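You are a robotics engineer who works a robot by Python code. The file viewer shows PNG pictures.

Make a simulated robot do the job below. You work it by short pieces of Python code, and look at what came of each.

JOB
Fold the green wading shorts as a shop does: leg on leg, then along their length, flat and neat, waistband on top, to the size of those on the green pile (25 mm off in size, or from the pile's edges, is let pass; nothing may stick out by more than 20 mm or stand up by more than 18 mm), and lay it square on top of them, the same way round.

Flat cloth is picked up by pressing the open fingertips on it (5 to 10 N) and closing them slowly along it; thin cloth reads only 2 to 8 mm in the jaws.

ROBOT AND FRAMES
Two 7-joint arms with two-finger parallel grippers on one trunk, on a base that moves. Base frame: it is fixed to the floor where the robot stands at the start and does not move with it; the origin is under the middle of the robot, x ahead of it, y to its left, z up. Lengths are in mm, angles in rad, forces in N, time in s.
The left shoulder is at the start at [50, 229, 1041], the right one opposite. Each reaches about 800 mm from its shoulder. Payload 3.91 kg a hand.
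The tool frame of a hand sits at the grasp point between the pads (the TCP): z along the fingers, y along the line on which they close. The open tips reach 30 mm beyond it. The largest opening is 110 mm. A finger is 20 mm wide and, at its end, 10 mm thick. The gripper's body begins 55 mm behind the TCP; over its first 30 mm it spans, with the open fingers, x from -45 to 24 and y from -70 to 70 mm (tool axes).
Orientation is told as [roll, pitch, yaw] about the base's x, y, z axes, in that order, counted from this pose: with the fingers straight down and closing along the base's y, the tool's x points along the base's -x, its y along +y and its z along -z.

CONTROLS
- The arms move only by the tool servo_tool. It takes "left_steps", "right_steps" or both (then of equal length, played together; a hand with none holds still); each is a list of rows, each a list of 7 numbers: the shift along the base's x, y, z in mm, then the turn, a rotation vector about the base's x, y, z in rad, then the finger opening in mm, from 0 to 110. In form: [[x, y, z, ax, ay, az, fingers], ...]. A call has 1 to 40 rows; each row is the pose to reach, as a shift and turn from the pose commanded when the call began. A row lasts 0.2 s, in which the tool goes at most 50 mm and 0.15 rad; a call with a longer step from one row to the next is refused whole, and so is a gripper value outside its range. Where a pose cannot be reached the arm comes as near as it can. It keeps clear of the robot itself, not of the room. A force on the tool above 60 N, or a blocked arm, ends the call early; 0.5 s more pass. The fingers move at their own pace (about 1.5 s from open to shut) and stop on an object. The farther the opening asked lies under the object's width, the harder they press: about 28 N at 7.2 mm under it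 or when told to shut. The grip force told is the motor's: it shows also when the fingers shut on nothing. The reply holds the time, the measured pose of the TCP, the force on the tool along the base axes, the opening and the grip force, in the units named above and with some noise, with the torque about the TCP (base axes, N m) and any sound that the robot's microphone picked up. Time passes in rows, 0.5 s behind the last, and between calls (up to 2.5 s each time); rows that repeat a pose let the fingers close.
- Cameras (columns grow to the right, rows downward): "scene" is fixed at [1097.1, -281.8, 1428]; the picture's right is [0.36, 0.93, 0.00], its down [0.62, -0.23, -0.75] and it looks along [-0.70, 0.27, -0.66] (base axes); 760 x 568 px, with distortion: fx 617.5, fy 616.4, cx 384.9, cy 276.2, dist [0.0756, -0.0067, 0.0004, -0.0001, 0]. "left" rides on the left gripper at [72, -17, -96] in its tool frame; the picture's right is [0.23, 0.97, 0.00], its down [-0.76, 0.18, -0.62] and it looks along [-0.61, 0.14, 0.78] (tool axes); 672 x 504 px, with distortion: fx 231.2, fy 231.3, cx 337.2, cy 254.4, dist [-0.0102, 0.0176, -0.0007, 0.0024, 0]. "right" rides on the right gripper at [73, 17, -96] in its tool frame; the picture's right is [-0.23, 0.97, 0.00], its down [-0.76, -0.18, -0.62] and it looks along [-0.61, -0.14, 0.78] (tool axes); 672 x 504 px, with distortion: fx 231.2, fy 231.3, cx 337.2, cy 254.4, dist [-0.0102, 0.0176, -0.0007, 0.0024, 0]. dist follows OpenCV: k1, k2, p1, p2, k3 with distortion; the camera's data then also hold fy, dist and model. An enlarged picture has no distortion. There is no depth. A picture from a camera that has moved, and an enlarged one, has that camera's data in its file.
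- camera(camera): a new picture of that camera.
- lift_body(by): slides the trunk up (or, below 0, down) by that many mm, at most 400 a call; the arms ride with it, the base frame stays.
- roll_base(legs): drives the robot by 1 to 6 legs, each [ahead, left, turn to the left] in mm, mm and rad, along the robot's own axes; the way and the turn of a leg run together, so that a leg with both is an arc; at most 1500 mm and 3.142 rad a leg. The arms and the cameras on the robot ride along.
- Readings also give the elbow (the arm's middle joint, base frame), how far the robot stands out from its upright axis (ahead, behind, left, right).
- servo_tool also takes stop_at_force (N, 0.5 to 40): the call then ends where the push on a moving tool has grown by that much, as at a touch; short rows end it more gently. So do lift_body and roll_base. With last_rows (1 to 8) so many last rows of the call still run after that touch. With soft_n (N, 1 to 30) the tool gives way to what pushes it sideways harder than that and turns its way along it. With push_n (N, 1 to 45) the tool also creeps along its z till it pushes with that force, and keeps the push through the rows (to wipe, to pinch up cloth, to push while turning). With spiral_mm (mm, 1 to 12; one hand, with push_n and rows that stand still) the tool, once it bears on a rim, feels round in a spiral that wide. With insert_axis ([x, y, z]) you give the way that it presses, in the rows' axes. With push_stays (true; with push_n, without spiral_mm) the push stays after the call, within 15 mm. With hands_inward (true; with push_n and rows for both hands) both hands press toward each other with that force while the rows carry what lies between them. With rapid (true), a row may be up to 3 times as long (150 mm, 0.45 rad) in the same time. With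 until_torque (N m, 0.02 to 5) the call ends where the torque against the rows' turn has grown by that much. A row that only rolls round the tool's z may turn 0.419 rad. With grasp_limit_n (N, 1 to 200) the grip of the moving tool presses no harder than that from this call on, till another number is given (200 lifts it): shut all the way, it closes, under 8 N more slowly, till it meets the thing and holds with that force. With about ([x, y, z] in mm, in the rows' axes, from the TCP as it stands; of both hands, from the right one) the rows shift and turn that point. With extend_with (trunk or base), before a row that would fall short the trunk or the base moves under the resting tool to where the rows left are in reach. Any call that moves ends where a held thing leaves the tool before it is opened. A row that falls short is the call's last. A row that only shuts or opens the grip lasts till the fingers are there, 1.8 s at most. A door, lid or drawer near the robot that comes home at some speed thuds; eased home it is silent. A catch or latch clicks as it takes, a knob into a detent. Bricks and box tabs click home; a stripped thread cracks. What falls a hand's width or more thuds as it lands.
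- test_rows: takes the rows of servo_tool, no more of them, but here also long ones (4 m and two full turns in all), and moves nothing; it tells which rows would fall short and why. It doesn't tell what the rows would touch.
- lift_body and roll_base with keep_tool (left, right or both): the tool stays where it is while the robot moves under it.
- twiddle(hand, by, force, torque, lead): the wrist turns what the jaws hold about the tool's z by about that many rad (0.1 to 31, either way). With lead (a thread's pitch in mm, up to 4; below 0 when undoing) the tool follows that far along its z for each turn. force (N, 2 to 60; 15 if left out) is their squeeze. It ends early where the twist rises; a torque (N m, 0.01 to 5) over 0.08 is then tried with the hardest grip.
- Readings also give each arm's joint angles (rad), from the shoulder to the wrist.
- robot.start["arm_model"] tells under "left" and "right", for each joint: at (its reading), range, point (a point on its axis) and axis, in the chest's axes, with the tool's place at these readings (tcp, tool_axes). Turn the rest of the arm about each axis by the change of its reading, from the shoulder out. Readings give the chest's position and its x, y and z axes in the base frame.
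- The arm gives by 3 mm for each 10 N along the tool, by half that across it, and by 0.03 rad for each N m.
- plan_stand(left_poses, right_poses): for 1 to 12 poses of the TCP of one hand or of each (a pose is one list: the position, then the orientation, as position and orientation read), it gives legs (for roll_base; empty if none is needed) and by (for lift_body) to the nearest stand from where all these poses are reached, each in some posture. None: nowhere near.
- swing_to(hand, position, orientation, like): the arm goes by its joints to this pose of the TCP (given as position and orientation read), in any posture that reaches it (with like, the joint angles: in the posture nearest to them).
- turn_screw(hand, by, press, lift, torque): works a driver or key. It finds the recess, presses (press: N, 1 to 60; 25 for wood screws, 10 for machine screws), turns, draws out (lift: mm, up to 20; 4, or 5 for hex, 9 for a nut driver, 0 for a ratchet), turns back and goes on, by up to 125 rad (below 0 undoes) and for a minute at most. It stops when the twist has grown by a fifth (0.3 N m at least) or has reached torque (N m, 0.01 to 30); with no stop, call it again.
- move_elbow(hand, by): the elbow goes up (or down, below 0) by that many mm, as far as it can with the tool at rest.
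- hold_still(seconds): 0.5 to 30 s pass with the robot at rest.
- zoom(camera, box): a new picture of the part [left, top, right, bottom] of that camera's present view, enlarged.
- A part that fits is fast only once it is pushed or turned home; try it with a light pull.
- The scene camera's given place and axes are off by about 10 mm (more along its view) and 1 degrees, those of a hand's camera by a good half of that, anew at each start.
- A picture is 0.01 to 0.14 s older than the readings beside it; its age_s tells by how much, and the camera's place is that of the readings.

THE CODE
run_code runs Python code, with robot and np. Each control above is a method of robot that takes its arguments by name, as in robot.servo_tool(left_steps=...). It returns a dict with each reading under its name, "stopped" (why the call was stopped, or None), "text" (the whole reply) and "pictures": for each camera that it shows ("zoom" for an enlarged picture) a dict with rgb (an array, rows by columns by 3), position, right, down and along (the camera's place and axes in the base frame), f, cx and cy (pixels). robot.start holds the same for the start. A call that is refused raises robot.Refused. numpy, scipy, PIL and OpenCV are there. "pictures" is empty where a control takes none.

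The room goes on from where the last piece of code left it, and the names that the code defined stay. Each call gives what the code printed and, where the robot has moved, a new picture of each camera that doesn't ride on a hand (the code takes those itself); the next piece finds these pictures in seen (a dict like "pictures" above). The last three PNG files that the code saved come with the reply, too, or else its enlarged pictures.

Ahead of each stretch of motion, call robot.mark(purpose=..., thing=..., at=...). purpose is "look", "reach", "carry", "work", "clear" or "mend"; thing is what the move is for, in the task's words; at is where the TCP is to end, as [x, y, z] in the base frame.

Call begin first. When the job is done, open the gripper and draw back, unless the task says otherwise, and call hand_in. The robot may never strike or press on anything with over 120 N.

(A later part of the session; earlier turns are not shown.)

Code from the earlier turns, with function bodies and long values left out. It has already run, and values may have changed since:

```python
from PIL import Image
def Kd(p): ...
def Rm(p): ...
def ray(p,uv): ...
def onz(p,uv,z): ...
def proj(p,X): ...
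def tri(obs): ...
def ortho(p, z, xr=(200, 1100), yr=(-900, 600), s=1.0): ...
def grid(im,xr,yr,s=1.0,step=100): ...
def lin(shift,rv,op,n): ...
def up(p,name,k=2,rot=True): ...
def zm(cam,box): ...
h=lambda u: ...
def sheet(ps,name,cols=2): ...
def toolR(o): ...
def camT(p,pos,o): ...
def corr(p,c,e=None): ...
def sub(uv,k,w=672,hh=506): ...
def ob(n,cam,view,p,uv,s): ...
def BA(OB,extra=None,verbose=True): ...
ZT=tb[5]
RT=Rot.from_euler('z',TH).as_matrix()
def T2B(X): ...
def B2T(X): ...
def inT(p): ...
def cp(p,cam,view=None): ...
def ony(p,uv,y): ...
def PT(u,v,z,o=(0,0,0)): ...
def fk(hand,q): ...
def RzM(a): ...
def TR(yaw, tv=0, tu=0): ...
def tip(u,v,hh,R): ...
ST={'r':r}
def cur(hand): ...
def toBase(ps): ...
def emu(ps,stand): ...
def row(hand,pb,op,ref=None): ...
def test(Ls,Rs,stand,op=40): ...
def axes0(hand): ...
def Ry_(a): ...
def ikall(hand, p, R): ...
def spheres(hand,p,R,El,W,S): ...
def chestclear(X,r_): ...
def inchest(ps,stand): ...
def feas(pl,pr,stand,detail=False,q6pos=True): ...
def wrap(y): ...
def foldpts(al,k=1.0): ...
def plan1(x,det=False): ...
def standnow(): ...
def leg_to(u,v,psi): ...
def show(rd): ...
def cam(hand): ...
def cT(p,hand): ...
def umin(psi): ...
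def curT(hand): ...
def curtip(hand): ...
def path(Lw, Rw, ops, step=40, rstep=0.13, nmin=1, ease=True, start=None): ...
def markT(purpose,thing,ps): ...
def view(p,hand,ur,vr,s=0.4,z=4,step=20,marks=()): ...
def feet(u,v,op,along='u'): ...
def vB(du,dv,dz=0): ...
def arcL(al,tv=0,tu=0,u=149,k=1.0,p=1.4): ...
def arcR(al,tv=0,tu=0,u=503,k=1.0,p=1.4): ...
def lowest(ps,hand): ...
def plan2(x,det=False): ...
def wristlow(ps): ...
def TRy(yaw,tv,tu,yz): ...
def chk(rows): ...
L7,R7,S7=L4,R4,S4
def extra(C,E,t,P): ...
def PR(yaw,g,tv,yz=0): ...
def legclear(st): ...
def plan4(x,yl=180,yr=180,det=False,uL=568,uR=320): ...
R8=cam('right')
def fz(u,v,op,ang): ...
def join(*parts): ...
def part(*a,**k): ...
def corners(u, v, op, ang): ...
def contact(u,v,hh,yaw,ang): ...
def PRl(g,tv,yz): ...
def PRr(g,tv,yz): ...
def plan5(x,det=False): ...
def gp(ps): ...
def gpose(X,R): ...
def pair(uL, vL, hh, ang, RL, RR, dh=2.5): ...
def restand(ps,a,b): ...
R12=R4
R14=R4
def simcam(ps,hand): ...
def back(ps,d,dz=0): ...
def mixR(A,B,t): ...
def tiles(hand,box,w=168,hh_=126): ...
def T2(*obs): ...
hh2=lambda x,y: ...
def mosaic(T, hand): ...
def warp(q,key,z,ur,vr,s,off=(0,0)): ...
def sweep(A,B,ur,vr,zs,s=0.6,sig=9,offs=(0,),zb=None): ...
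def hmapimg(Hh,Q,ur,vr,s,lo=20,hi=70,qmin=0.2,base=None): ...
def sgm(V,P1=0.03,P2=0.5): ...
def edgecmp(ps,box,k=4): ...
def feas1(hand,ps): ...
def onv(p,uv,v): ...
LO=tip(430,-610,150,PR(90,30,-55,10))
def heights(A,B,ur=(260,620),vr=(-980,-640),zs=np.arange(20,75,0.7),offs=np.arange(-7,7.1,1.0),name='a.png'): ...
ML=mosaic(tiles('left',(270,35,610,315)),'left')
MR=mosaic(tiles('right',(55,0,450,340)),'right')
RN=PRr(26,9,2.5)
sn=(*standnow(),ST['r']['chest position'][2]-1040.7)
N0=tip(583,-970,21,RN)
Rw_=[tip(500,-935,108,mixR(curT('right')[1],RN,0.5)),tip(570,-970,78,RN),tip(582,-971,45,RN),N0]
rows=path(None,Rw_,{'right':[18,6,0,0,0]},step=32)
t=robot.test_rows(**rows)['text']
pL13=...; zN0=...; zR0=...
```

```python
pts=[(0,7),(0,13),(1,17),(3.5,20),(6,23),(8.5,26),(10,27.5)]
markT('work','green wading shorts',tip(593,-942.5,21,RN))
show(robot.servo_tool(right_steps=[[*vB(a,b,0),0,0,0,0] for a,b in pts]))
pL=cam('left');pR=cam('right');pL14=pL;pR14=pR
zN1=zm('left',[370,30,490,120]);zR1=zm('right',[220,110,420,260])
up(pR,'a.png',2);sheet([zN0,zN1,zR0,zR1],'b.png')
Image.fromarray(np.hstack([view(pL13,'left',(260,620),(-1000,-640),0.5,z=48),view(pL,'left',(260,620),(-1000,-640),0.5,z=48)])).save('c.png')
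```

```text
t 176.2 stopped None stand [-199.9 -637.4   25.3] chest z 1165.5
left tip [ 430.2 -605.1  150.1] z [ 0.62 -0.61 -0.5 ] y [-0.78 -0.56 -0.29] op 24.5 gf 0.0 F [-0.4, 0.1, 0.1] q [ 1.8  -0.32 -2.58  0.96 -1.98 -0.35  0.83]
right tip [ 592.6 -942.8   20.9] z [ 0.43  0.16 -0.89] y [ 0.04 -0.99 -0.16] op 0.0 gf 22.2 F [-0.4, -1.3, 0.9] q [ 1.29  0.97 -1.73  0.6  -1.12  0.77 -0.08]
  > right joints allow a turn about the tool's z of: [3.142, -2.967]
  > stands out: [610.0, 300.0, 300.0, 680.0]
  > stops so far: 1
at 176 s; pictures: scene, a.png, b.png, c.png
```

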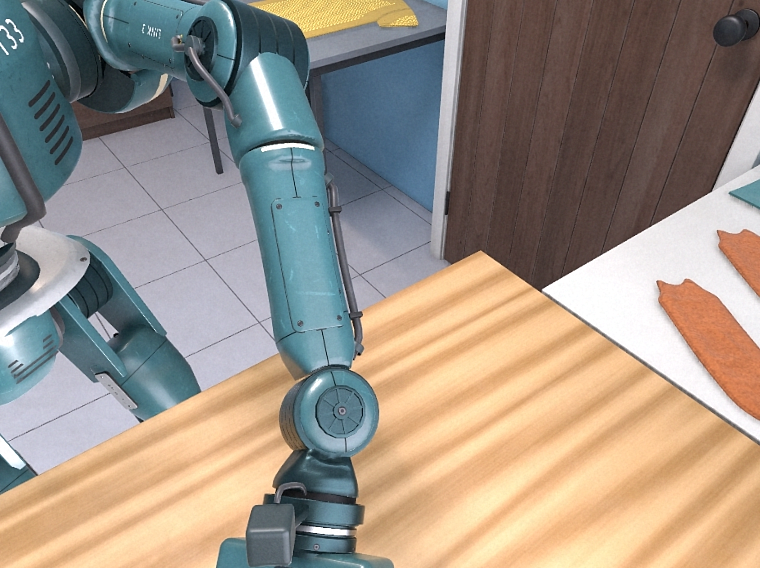

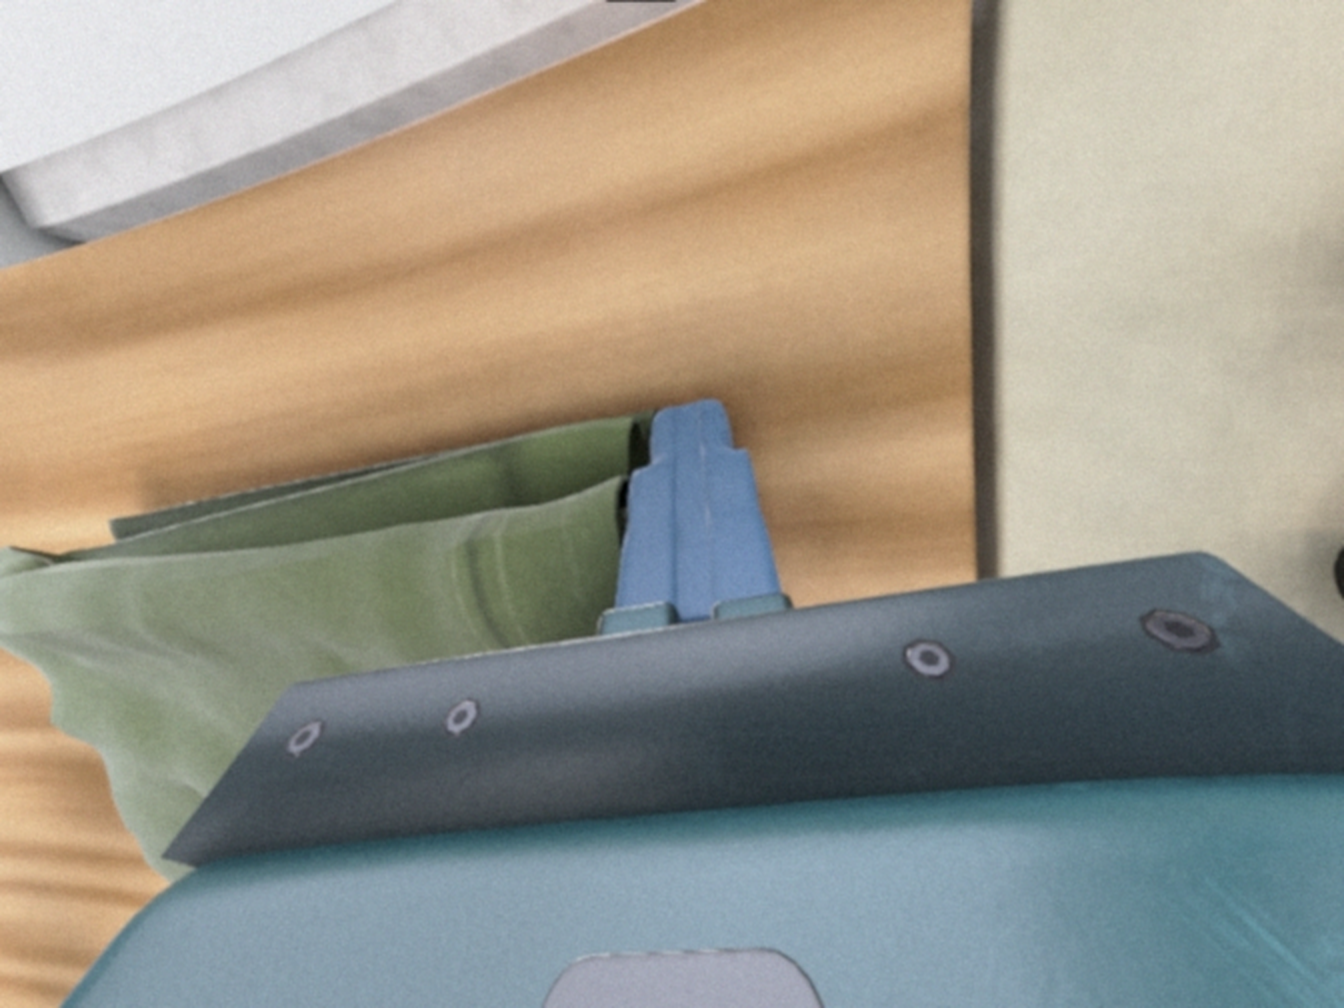

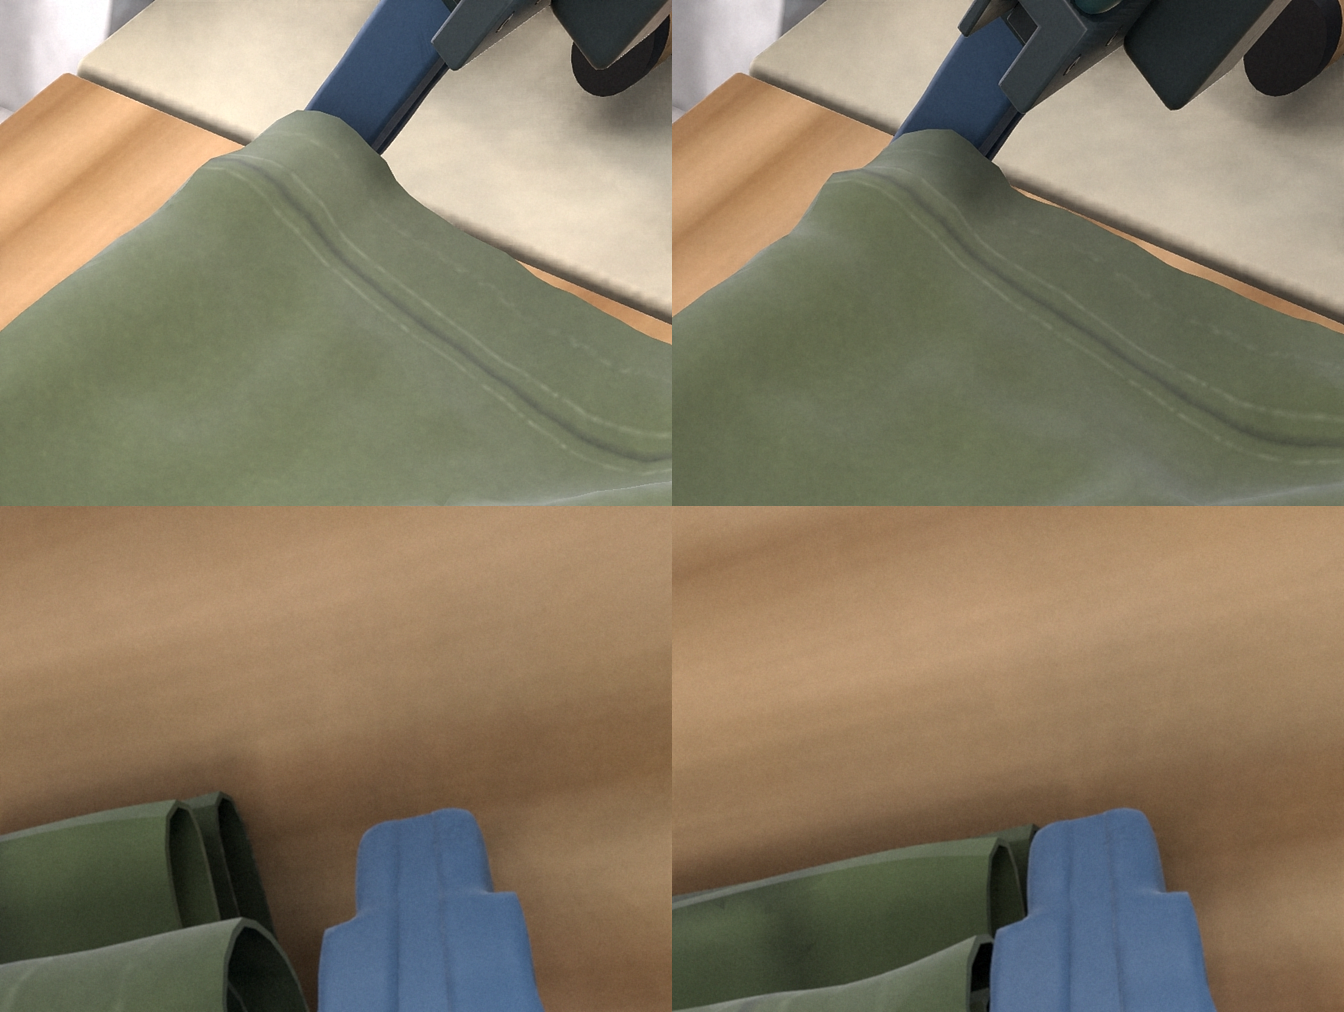

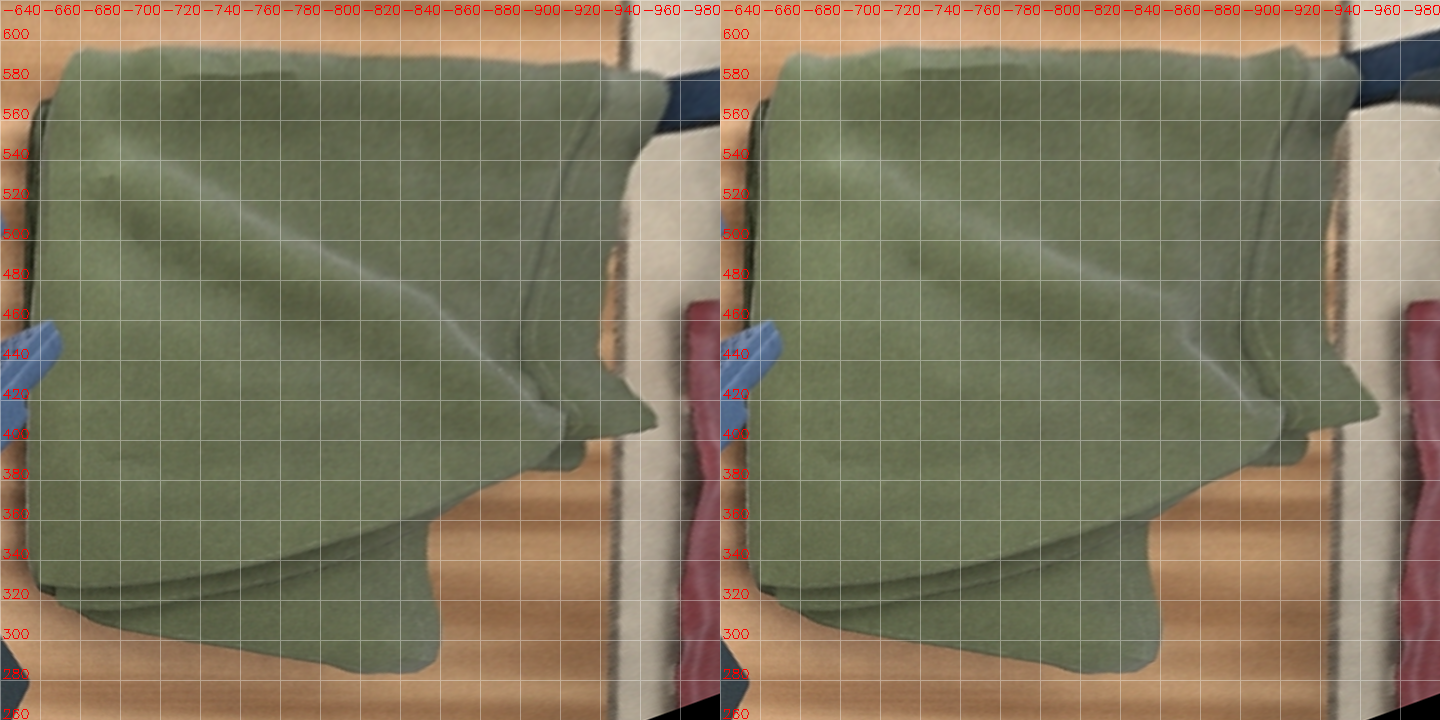

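```python
RP=PRr(24,0,2.5)
Rw_=[tip(592,-950,28,RN),tip(590,-952,66,RN),tip(586,-925,88,mixR(RN,RP,0.7)),tip(586,-903,84,RP)]
rows=path(None,Rw_,{'right':[0,0,4,20,28]},step=28)
t=robot.test_rows(**rows)['text'];print(t)
print([round(feas(curT('left'),tip(586,v,36,RP),sn,q6pos=False)) for v in(-903,-830,-760,-695)])
if t.startswith('every'):
    markT('reach','green wading shorts',Rw_[-1])
    show(robot.servo_tool(**rows,grasp_limit_n=200))
    pL=cam('left');pR=cam('right');pL15=pL;pR15=pR
    up(pR,'a.png',2)
    Image.fromarray(view(pR,'right',(520,640),(-980,-640),0.25,z=42,step=10)).save('b.png')
    Image.fromarray(np.hstack([view(pL13,'left',(260,620),(-1000,-640),0.5,z=48),view(pL,'left',(260,620),(-1000,-640),0.5,z=48)])).save('c.png')
    print(cT(pR,'right')['position']-[0,0,ZT])
```

```text
every row is in reach
[34, 40, 37, 27]
t 177.5 stopped None stand [-199.9 -637.4   25.2] chest z 1165.9
left tip [ 430.2 -605.2  149.9] z [ 0.62 -0.61 -0.5 ] y [-0.78 -0.56 -0.29] op 24.5 gf 0.2 F [-0.3, 0.0, 0.1] q [ 1.8  -0.32 -2.58  0.96 -1.98 -0.35  0.83]
right tip [ 586.8 -903.6   84.7] z [ 0.41  0.02 -0.91] y [ 0.04 -1.    0.  ] op 28.6 gf 0.1 F [-0.5, -1.2, 0.3] q [ 1.59  1.01 -1.97  0.91 -1.46  0.88  0.33]
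  > right joints allow a turn about the tool's z of: [2.618, -3.316]
  > stands out: [620.0, 300.0, 300.0, 620.0]
  > stops so far: 1
[ 599.268  -912.1214  219.0964]
at 178 s; pictures: scene, a.png, b.png, c.png
```

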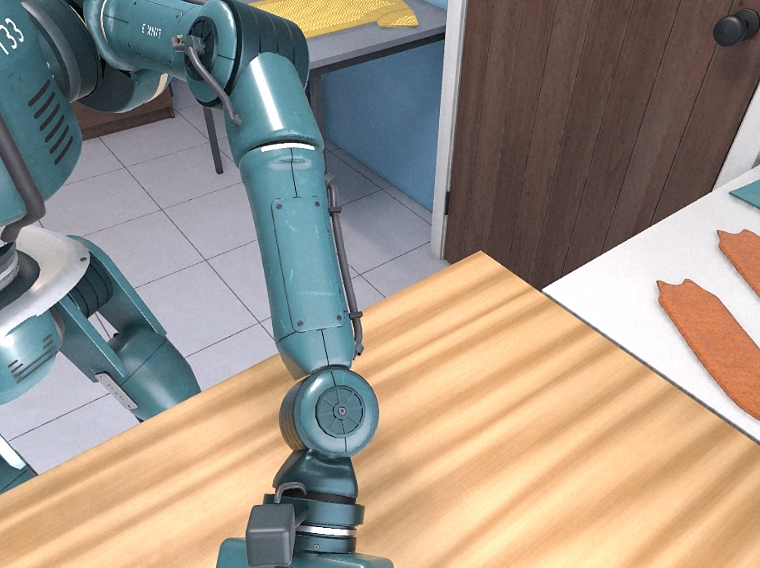

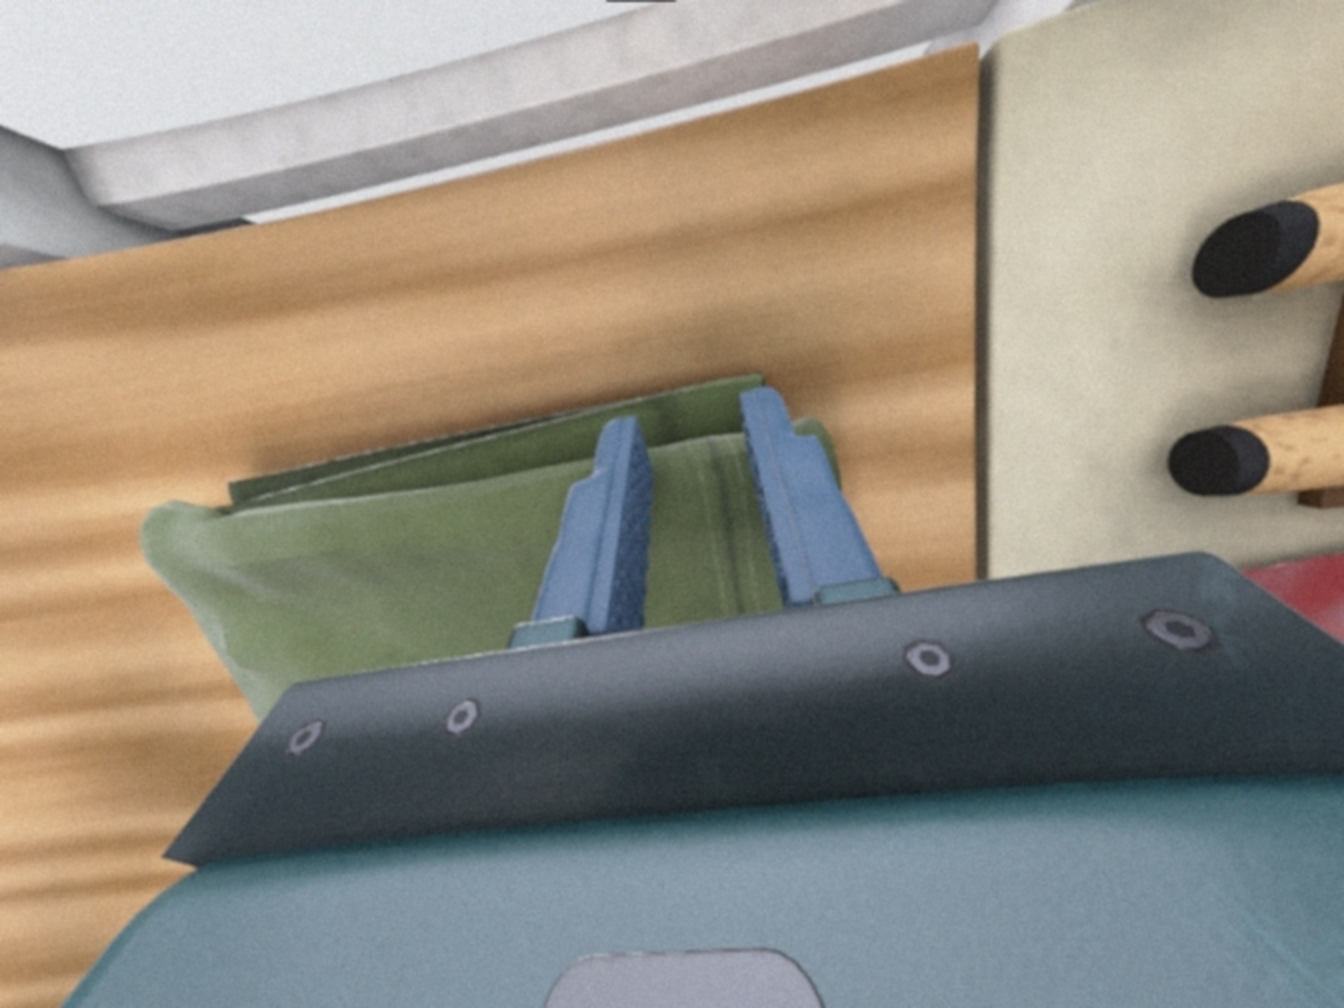

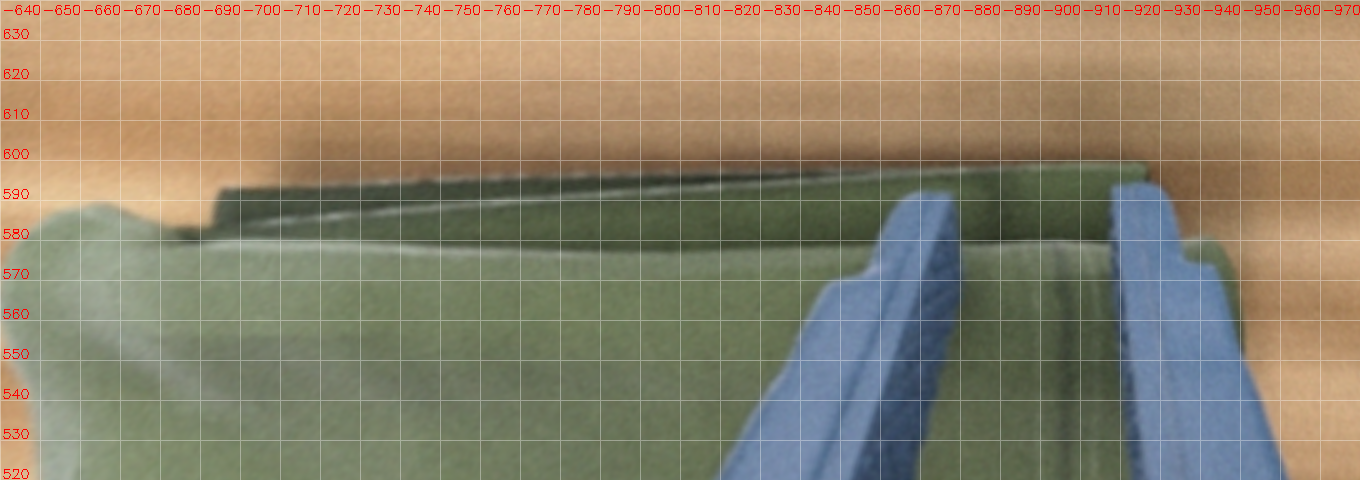

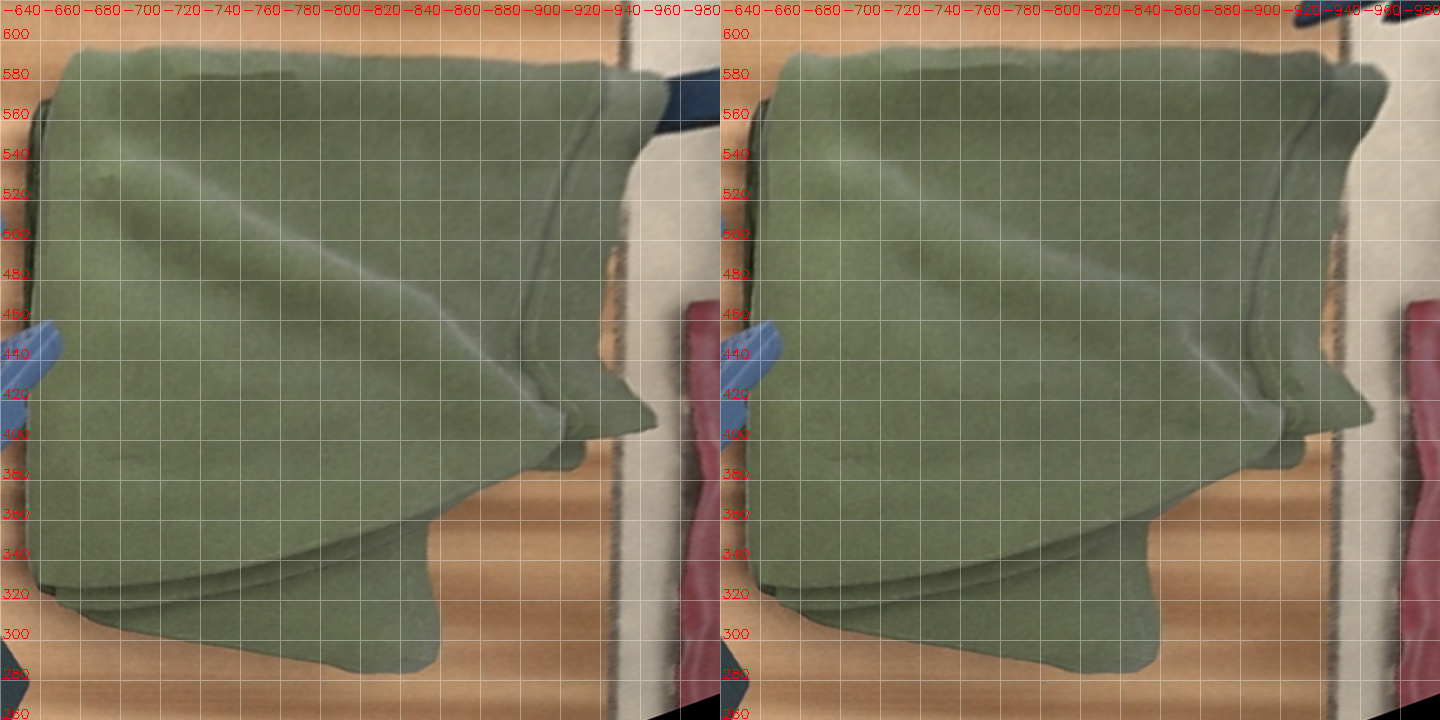

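```python
for k,v in list(globals().items()):
    if isinstance(v,dict) and 'rgb' in v and 'position' in v and 'bp' not in v and v['f']<300:
        o=B2T(v['position'])-[0,0,ZT]
        if o[1]<-450: print(k,o.round(),(np.array(v['along'])@RT).round(2))
zf=zm('right',[60,225,170,305]);zw=zm('right',[330,170,440,250]);zlf=zm('left',[275,140,385,235]);zln=zm('left',[400,230,510,315])
sheet([zf,zw,zlf,zln],'a.png')
```

```text
R1 [-143. -467.  576.] [ 0.87 -0.4  -0.3 ]
L4 [ 456. -941.  351.] [ 0.95  0.07 -0.29]
R4 [ 297. -898.  426.] [ 0.04 -0.45 -0.89]
La [ 489. -530.  146.] [ 0.22  0.52 -0.82]
Ra [ 321. -527.  161.] [-0.14 -0.31 -0.94]
L5 [ 105. -460.  423.] [ 0.25  0.29 -0.92]
L6 [ 144. -707.  153.] [-0.05  0.96 -0.28]
R6 [ 509. -552.  196.] [-0.08  0.41 -0.91]
L7 [ 116. -668.  314.] [ 0.04  0.73 -0.68]
R7 [ 482. -571.  345.] [-0.15 -0.02 -0.99]
L8 [ 185. -596.  313.] [ 0.49  0.54 -0.68]
R8 [ 531. -748.  345.] [-0.12  0.08 -0.99]
L9 [ 410. -615.  257.] [-0.22  0.58 -0.78]
R9 [ 190. -611.  270.] [-0.14 -0.39 -0.91]
L10 [ 318. -464.  120.] [-0.25  0.91 -0.34]
R10 [ 314. -615.  193.] [-0.13 -0.11 -0.98]
R12 [ 398. -508.  486.] [-0.14  0.07 -0.99]
R13 [ 316. -977.  487.] [-0.1   0.12 -0.99]
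Rt [-404. -974.  413.] [-0.09 -0.44 -0.89]
R14 [ 297. -898.  426.] [ 0.04 -0.45 -0.89]
pL [ 372. -561.  277.] [ 0.31 -0.22 -0.93]
pR [ 602. -919.  229.] [-0.24  0.13 -0.96]
pR1 [ 294. -808.  346.] [ 0.04 -0.44 -0.9 ]
pR2 [ 299. -756.  283.] [-0.01 -0.22 -0.98]
pR3 [ 299. -755.  283.] [-0.01 -0.21 -0.98]
pR4 [ 289. -649.  202.] [ 0.04 -0.45 -0.89]
pL4 [ 448. -688.  124.] [ 0.96  0.03 -0.28]
pR5 [ 284. -607.  164.] [ 0.07 -0.53 -0.84]
pL5 [ 447. -656.   98.] [ 0.96  0.02 -0.28]
pR6 [ 280. -893.  289.] [ 0.13  0.15 -0.98]
pL6 [ 483. -639.  271.] [ 0.06 -0.3  -0.95]
pRpress [ 280. -893.  289.] [ 0.13  0.15 -0.98]
pR7 [ 280. -893.  289.] [ 0.13  0.15 -0.98]
pRp2 [ 280. -892.  289.] [ 0.13  0.15 -0.98]
pRp3 [ 280. -893.  289.] [ 0.13  0.15 -0.98]
pL8 [ 483. -640.  273.] [ 0.07 -0.3  -0.95]
pR8 [ 458. -937.  203.] [-0.08  0.14 -0.99]
pL11 [ 483. -640.  273.] [ 0.07 -0.3  -0.95]
pR11 [ 399. -907.  252.] [-0.09  0.13 -0.99]
pL12 [ 372. -560.  277.] [ 0.31 -0.22 -0.93]
pR12 [ 401. -903.  252.] [-0.09  0.14 -0.99]
pL13 [ 372. -561.  277.] [ 0.31 -0.22 -0.93]
pR13 [  594. -1008.   161.] [-0.21  0.28 -0.94]
pL14 [ 372. -561.  277.] [ 0.31 -0.22 -0.93]
pR14 [ 604. -981.  161.] [-0.22  0.28 -0.93]
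pL15 [ 372. -561.  277.] [ 0.31 -0.22 -0.93]
pR15 [ 602. -919.  229.] [-0.24  0.13 -0.96]
at 178 s; pictures: a.png
```

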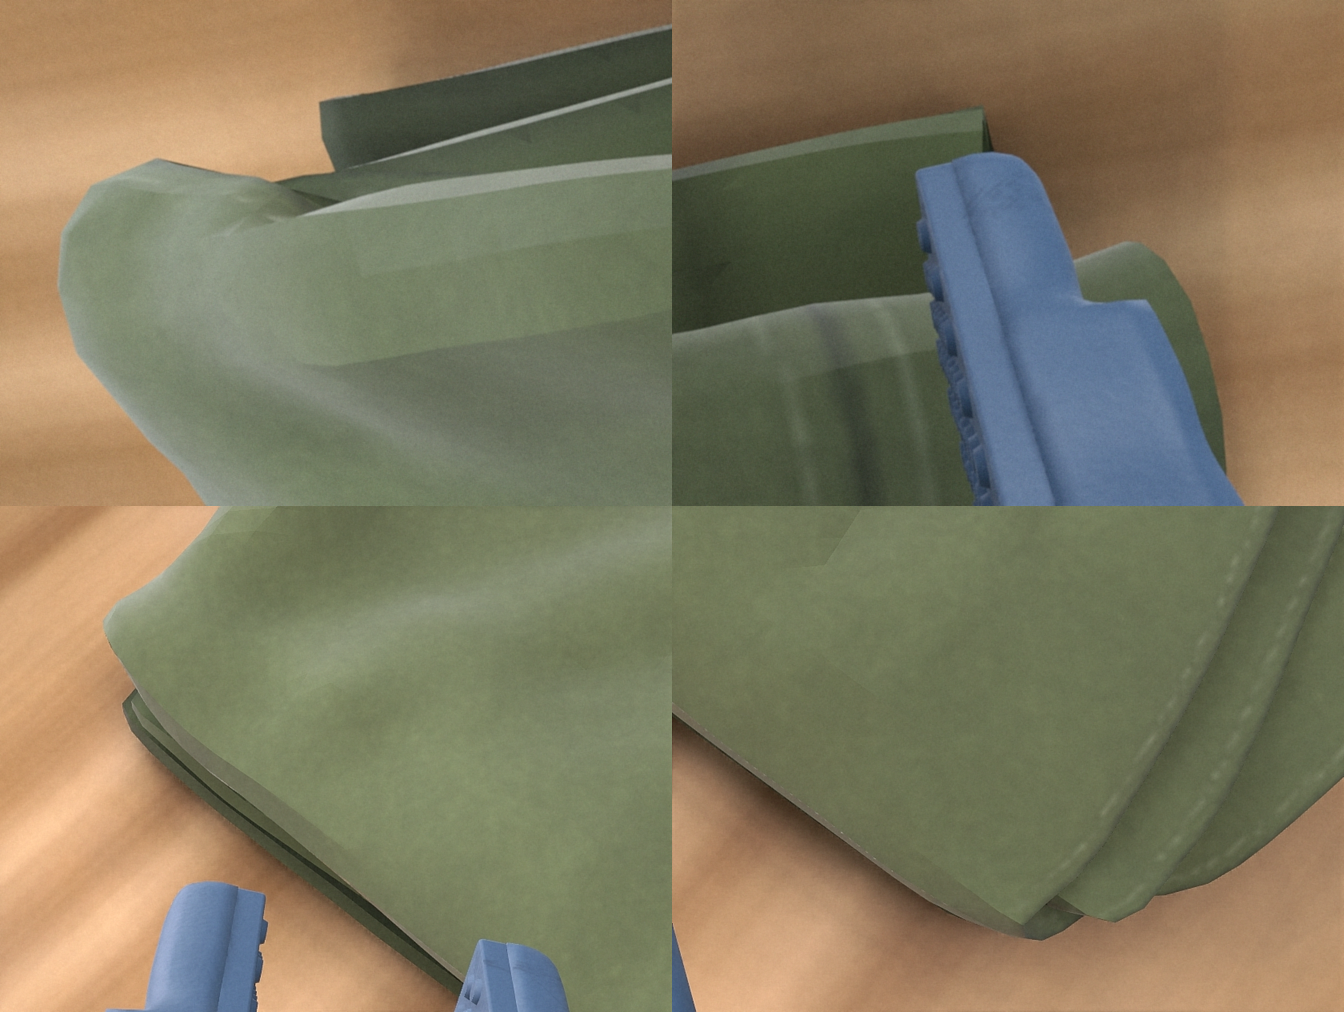

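```python
ims=[view(p,'right',(270,620),(-970,-640),0.5,z=26,step=20) for p in (R8,R12,R14,R7)]
Image.fromarray(np.vstack([np.hstack(ims[:2]),np.hstack(ims[2:])])).save('a.png')
for k,v in list(globals().items()):
    if isinstance(v,dict) and 'rgb' in v and 'position' in v and 'bp' not in v and v['f']>300:
        o=B2T(v['position'])-[0,0,ZT]
        if o[1]<-450 and abs(o[2]-634)>10: print(k,o.round(),round(v['f']),end='; ')
```

```text
ZR1 [-143. -467.  576.] 1168; ZR1w [-143. -467.  576.] 498; ZL [ 323. -461.   84.] 862; ZR [ 308. -609.  162.] 863; ZL5 [ 105. -460.  423.] 485; ZR6 [ 509. -552.  196.] 400; Z1 [ 116. -668.  314.] 1294; Z2 [ 116. -668.  314.] 734; Z4 [ 482. -571.  345.] 913; Y1 [ 116. -668.  314.] 1386; Y2 [ 116. -668.  314.] 1381; Y3 [ 116. -668.  314.] 863; Y4 [ 116. -668.  314.] 1398; Y5 [ 482. -571.  345.] 1388; Y6 [ 482. -571.  345.] 1389; Y7 [ 482. -571.  345.] 1389; Y8 [ 482. -571.  345.] 1378; ZR8 [ 531. -748.  345.] 604; ZL8 [ 185. -596.  313.] 566; ZL9 [ 410. -615.  257.] 554; ZR10 [ 314. -615.  193.] 863; ZL10 [ 318. -464.  120.] 862; ZR13 [ 316. -977.  487.] 617; ZR14 [ 297. -898.  426.] 408; z1 [ 299. -756.  283.] 779; z2 [ 299. -756.  283.] 795; zA [ 483. -639.  271.] 865; zB [ 280. -893.  289.] 838; zC [ 280. -893.  289.] 1060; zA8 [ 483. -640.  273.] 865; zA9 [ 483. -640.  273.] 865; zA10 [ 483. -640.  273.] 865; zA11 [ 483. -640.  273.] 865; zl [-152. -782.  278.] 865; zN0 [ 372. -561.  277.] 1302; zR0 [  594. -1008.   161.] 775; zN1 [ 372. -561.  277.] 1302; zR1 [ 604. -981.  161.] 775; zf [ 602. -919.  229.] 1456; zw [ 602. -919.  229.] 1414; zlf [ 372. -561.  277.] 1228; zln [ 372. -561.  277.] 1376;
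at 178 s; pictures: a.png
```

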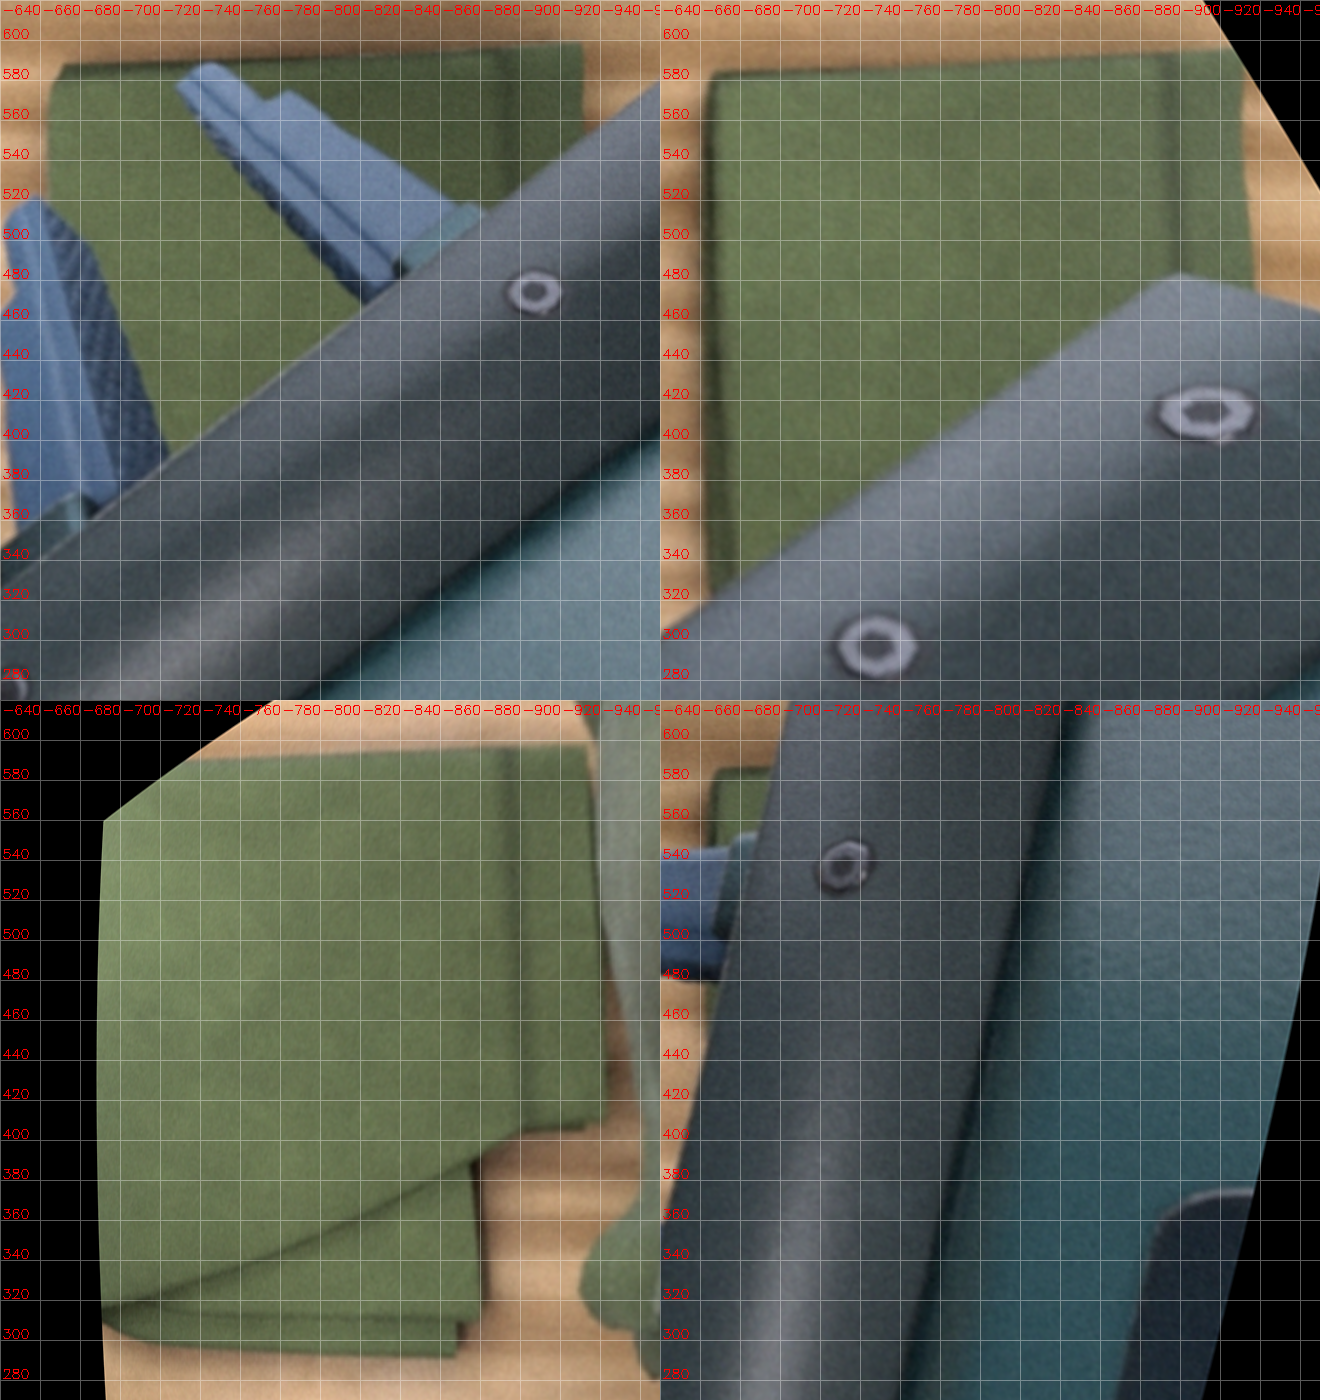

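```python
RP=PRr(24,0,1)
Rw_=[tip(582,-820,92,RP),tip(577,-748,84,RP),tip(577,-743,76,RP)]
rows=path(None,Rw_,{'right':28},step=35)
t=robot.test_rows(**rows)['text'];print(t)
print([round(feas(curT('left'),p,sn,q6pos=False)) for p in path.poses['right']],round(feas(curT('left'),tip(577,-720,42,RP),sn,q6pos=False)))
if t.startswith('every'):
    markT('reach','green wading shorts',tip(577,-743,45,RP))
    show(robot.servo_tool(**rows))
    pL=cam('left');pR=cam('right');pL16=pL;pR16=pR
    zf16=zm('right',[170,190,330,310]);zl16=zm('left',[275,140,385,235])
    up(pR,'a.png',2);sheet([zf16,zl16],'c.png')
    Image.fromarray(view(pR,'right',(500,640),(-980,-620),0.27,z=45,step=10)).save('b.png')
    print(cT(pR,'right')['position']-[0,0,ZT])
```

```text
every row is in reach
[44, 44, 44, 44, 44, 44] 41
t 179.3 stopped None stand [-199.9 -637.4   25.2] chest z 1166.1
left tip [ 430.3 -605.2  149.9] z [ 0.62 -0.61 -0.5 ] y [-0.78 -0.56 -0.29] op 24.5 gf 0.1 F [-0.3, 0.0, 0.2] q [ 1.79 -0.33 -2.58  0.96 -1.98 -0.35  0.83]
right tip [ 576.9 -742.2   75.4] z [ 0.4   0.01 -0.92] y [ 0.02 -1.    0.  ] op 28.6 gf 0.1 F [-0.3, -1.1, 0.2] q [ 1.61  0.73 -2.04  0.97 -1.59  0.9   0.76]
  > right joints allow a turn about the tool's z of: [2.094, -3.665]
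  > stands out: [680.0, 300.0, 300.0, 490.0]
  > stops so far: 1
[ 589.6442 -751.1009  209.6954]
at 179 s; pictures: scene, a.png, c.png, b.png
```

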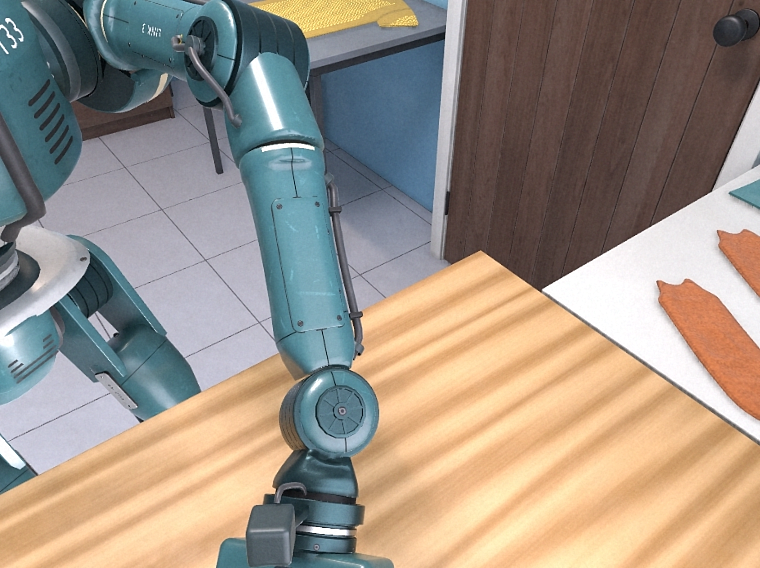

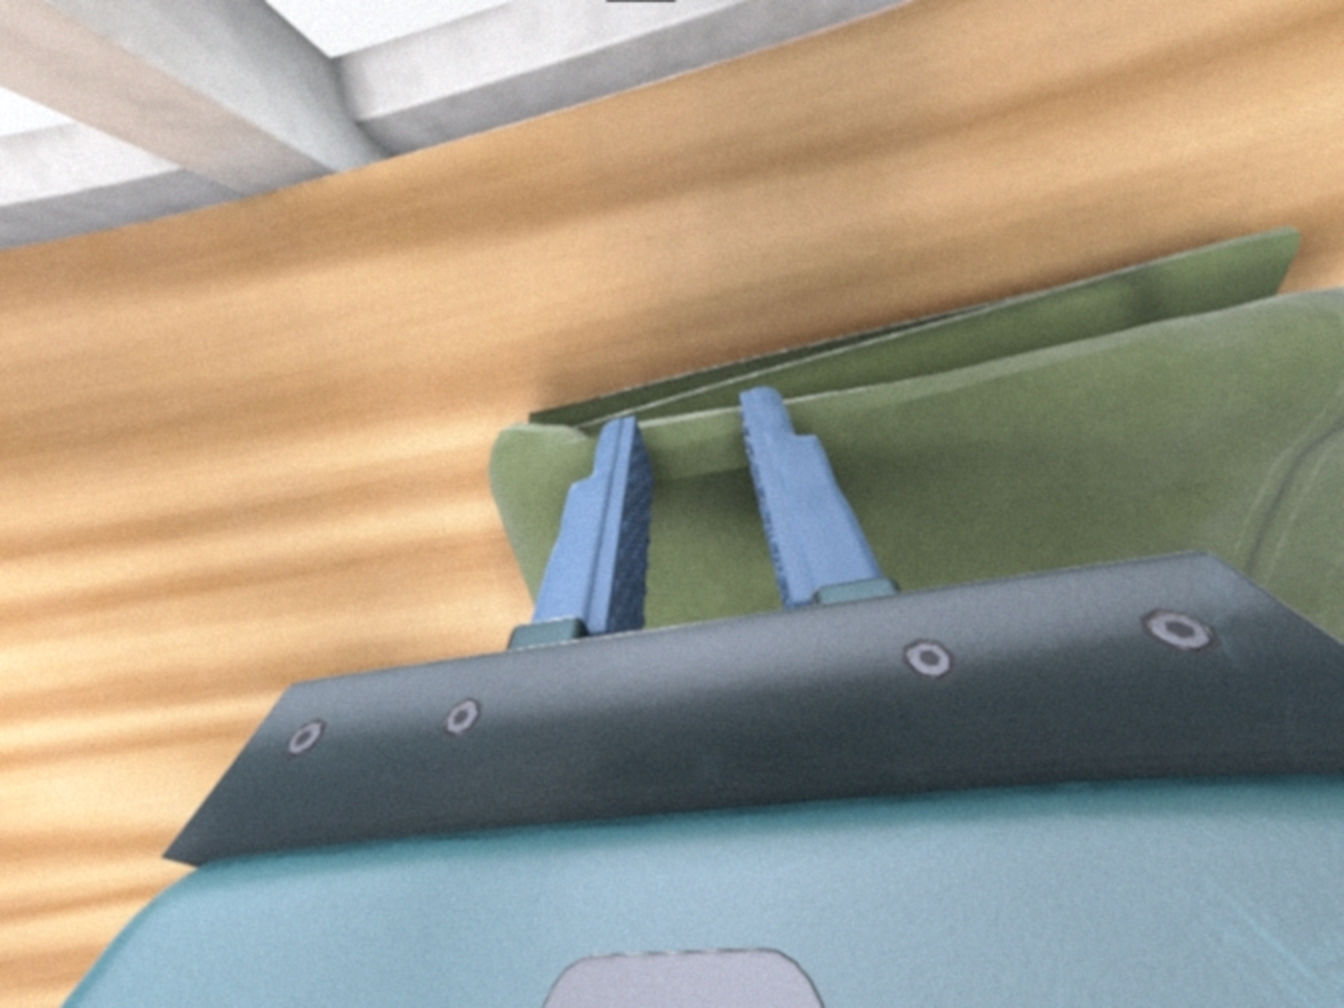

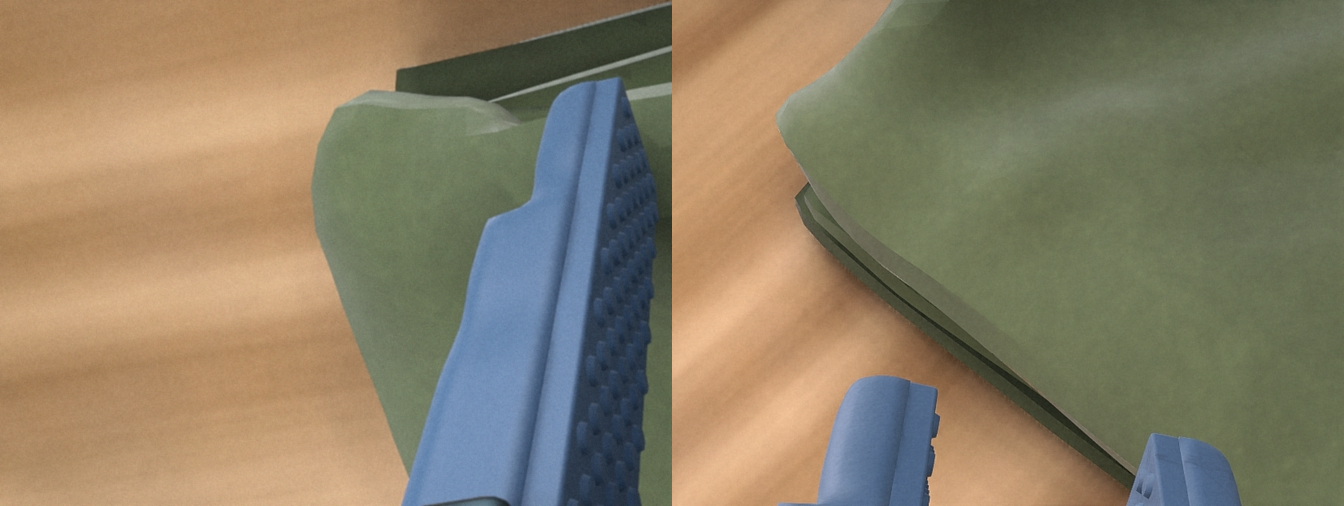

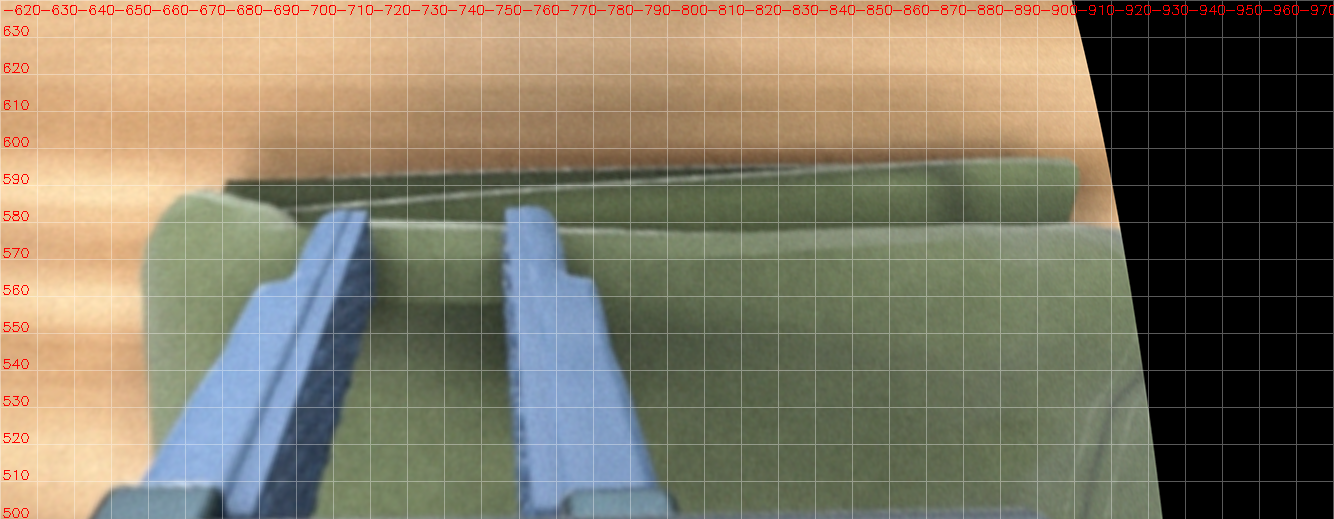

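```python
markT('work','green wading shorts',tip(577,-720,45,RP))
r=robot.servo_tool(right_steps=[[0,0,-5*i,0,0,0,28] for i in range(1,9)],stop_at_force=4)
show(r)
pL=cam('left');pR=cam('right');pL17=pL;pR17=pR
up(pR,'a.png',2)
Image.fromarray(np.hstack([view(pL16,'left',(260,620),(-1000,-640),0.5,z=48),view(pL,'left',(260,620),(-1000,-640),0.5,z=48)])).save('c.png')
```

```text
t 181.4 stopped stopped in row 8 (right hand): the force on the tool changed by as much as was asked; the commanded pose now lies on the row's line, as far along as the tool got stand [-199.9 -637.4   25.3] chest z 1166.1
left tip [ 429.9 -605.   150. ] z [ 0.62 -0.61 -0.49] y [-0.78 -0.56 -0.29] op 24.5 gf 0.0 F [-0.4, 0.0, 0.2] q [ 1.79 -0.32 -2.58  0.96 -1.98 -0.35  0.83]
right tip [ 577.5 -742.    44.8] z [ 0.41  0.01 -0.91] y [ 0.02 -1.   -0.  ] op 28.3 gf 0.1 F [-0.3, -1.3, 2.5] q [ 1.54  0.7  -2.03  0.92 -1.6   0.85  0.76]
  > right joints allow a turn about the tool's z of: [2.269, -3.665]
  > stands out: [680.0, 300.0, 300.0, 480.0]
  > stops so far: 1
  > stopped in row 8 (right hand): the force on the tool changed by as much as was asked; the commanded pose now lies on the row's line, as far along as the tool got
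at 181 s; pictures: scene, a.png, c.png
```

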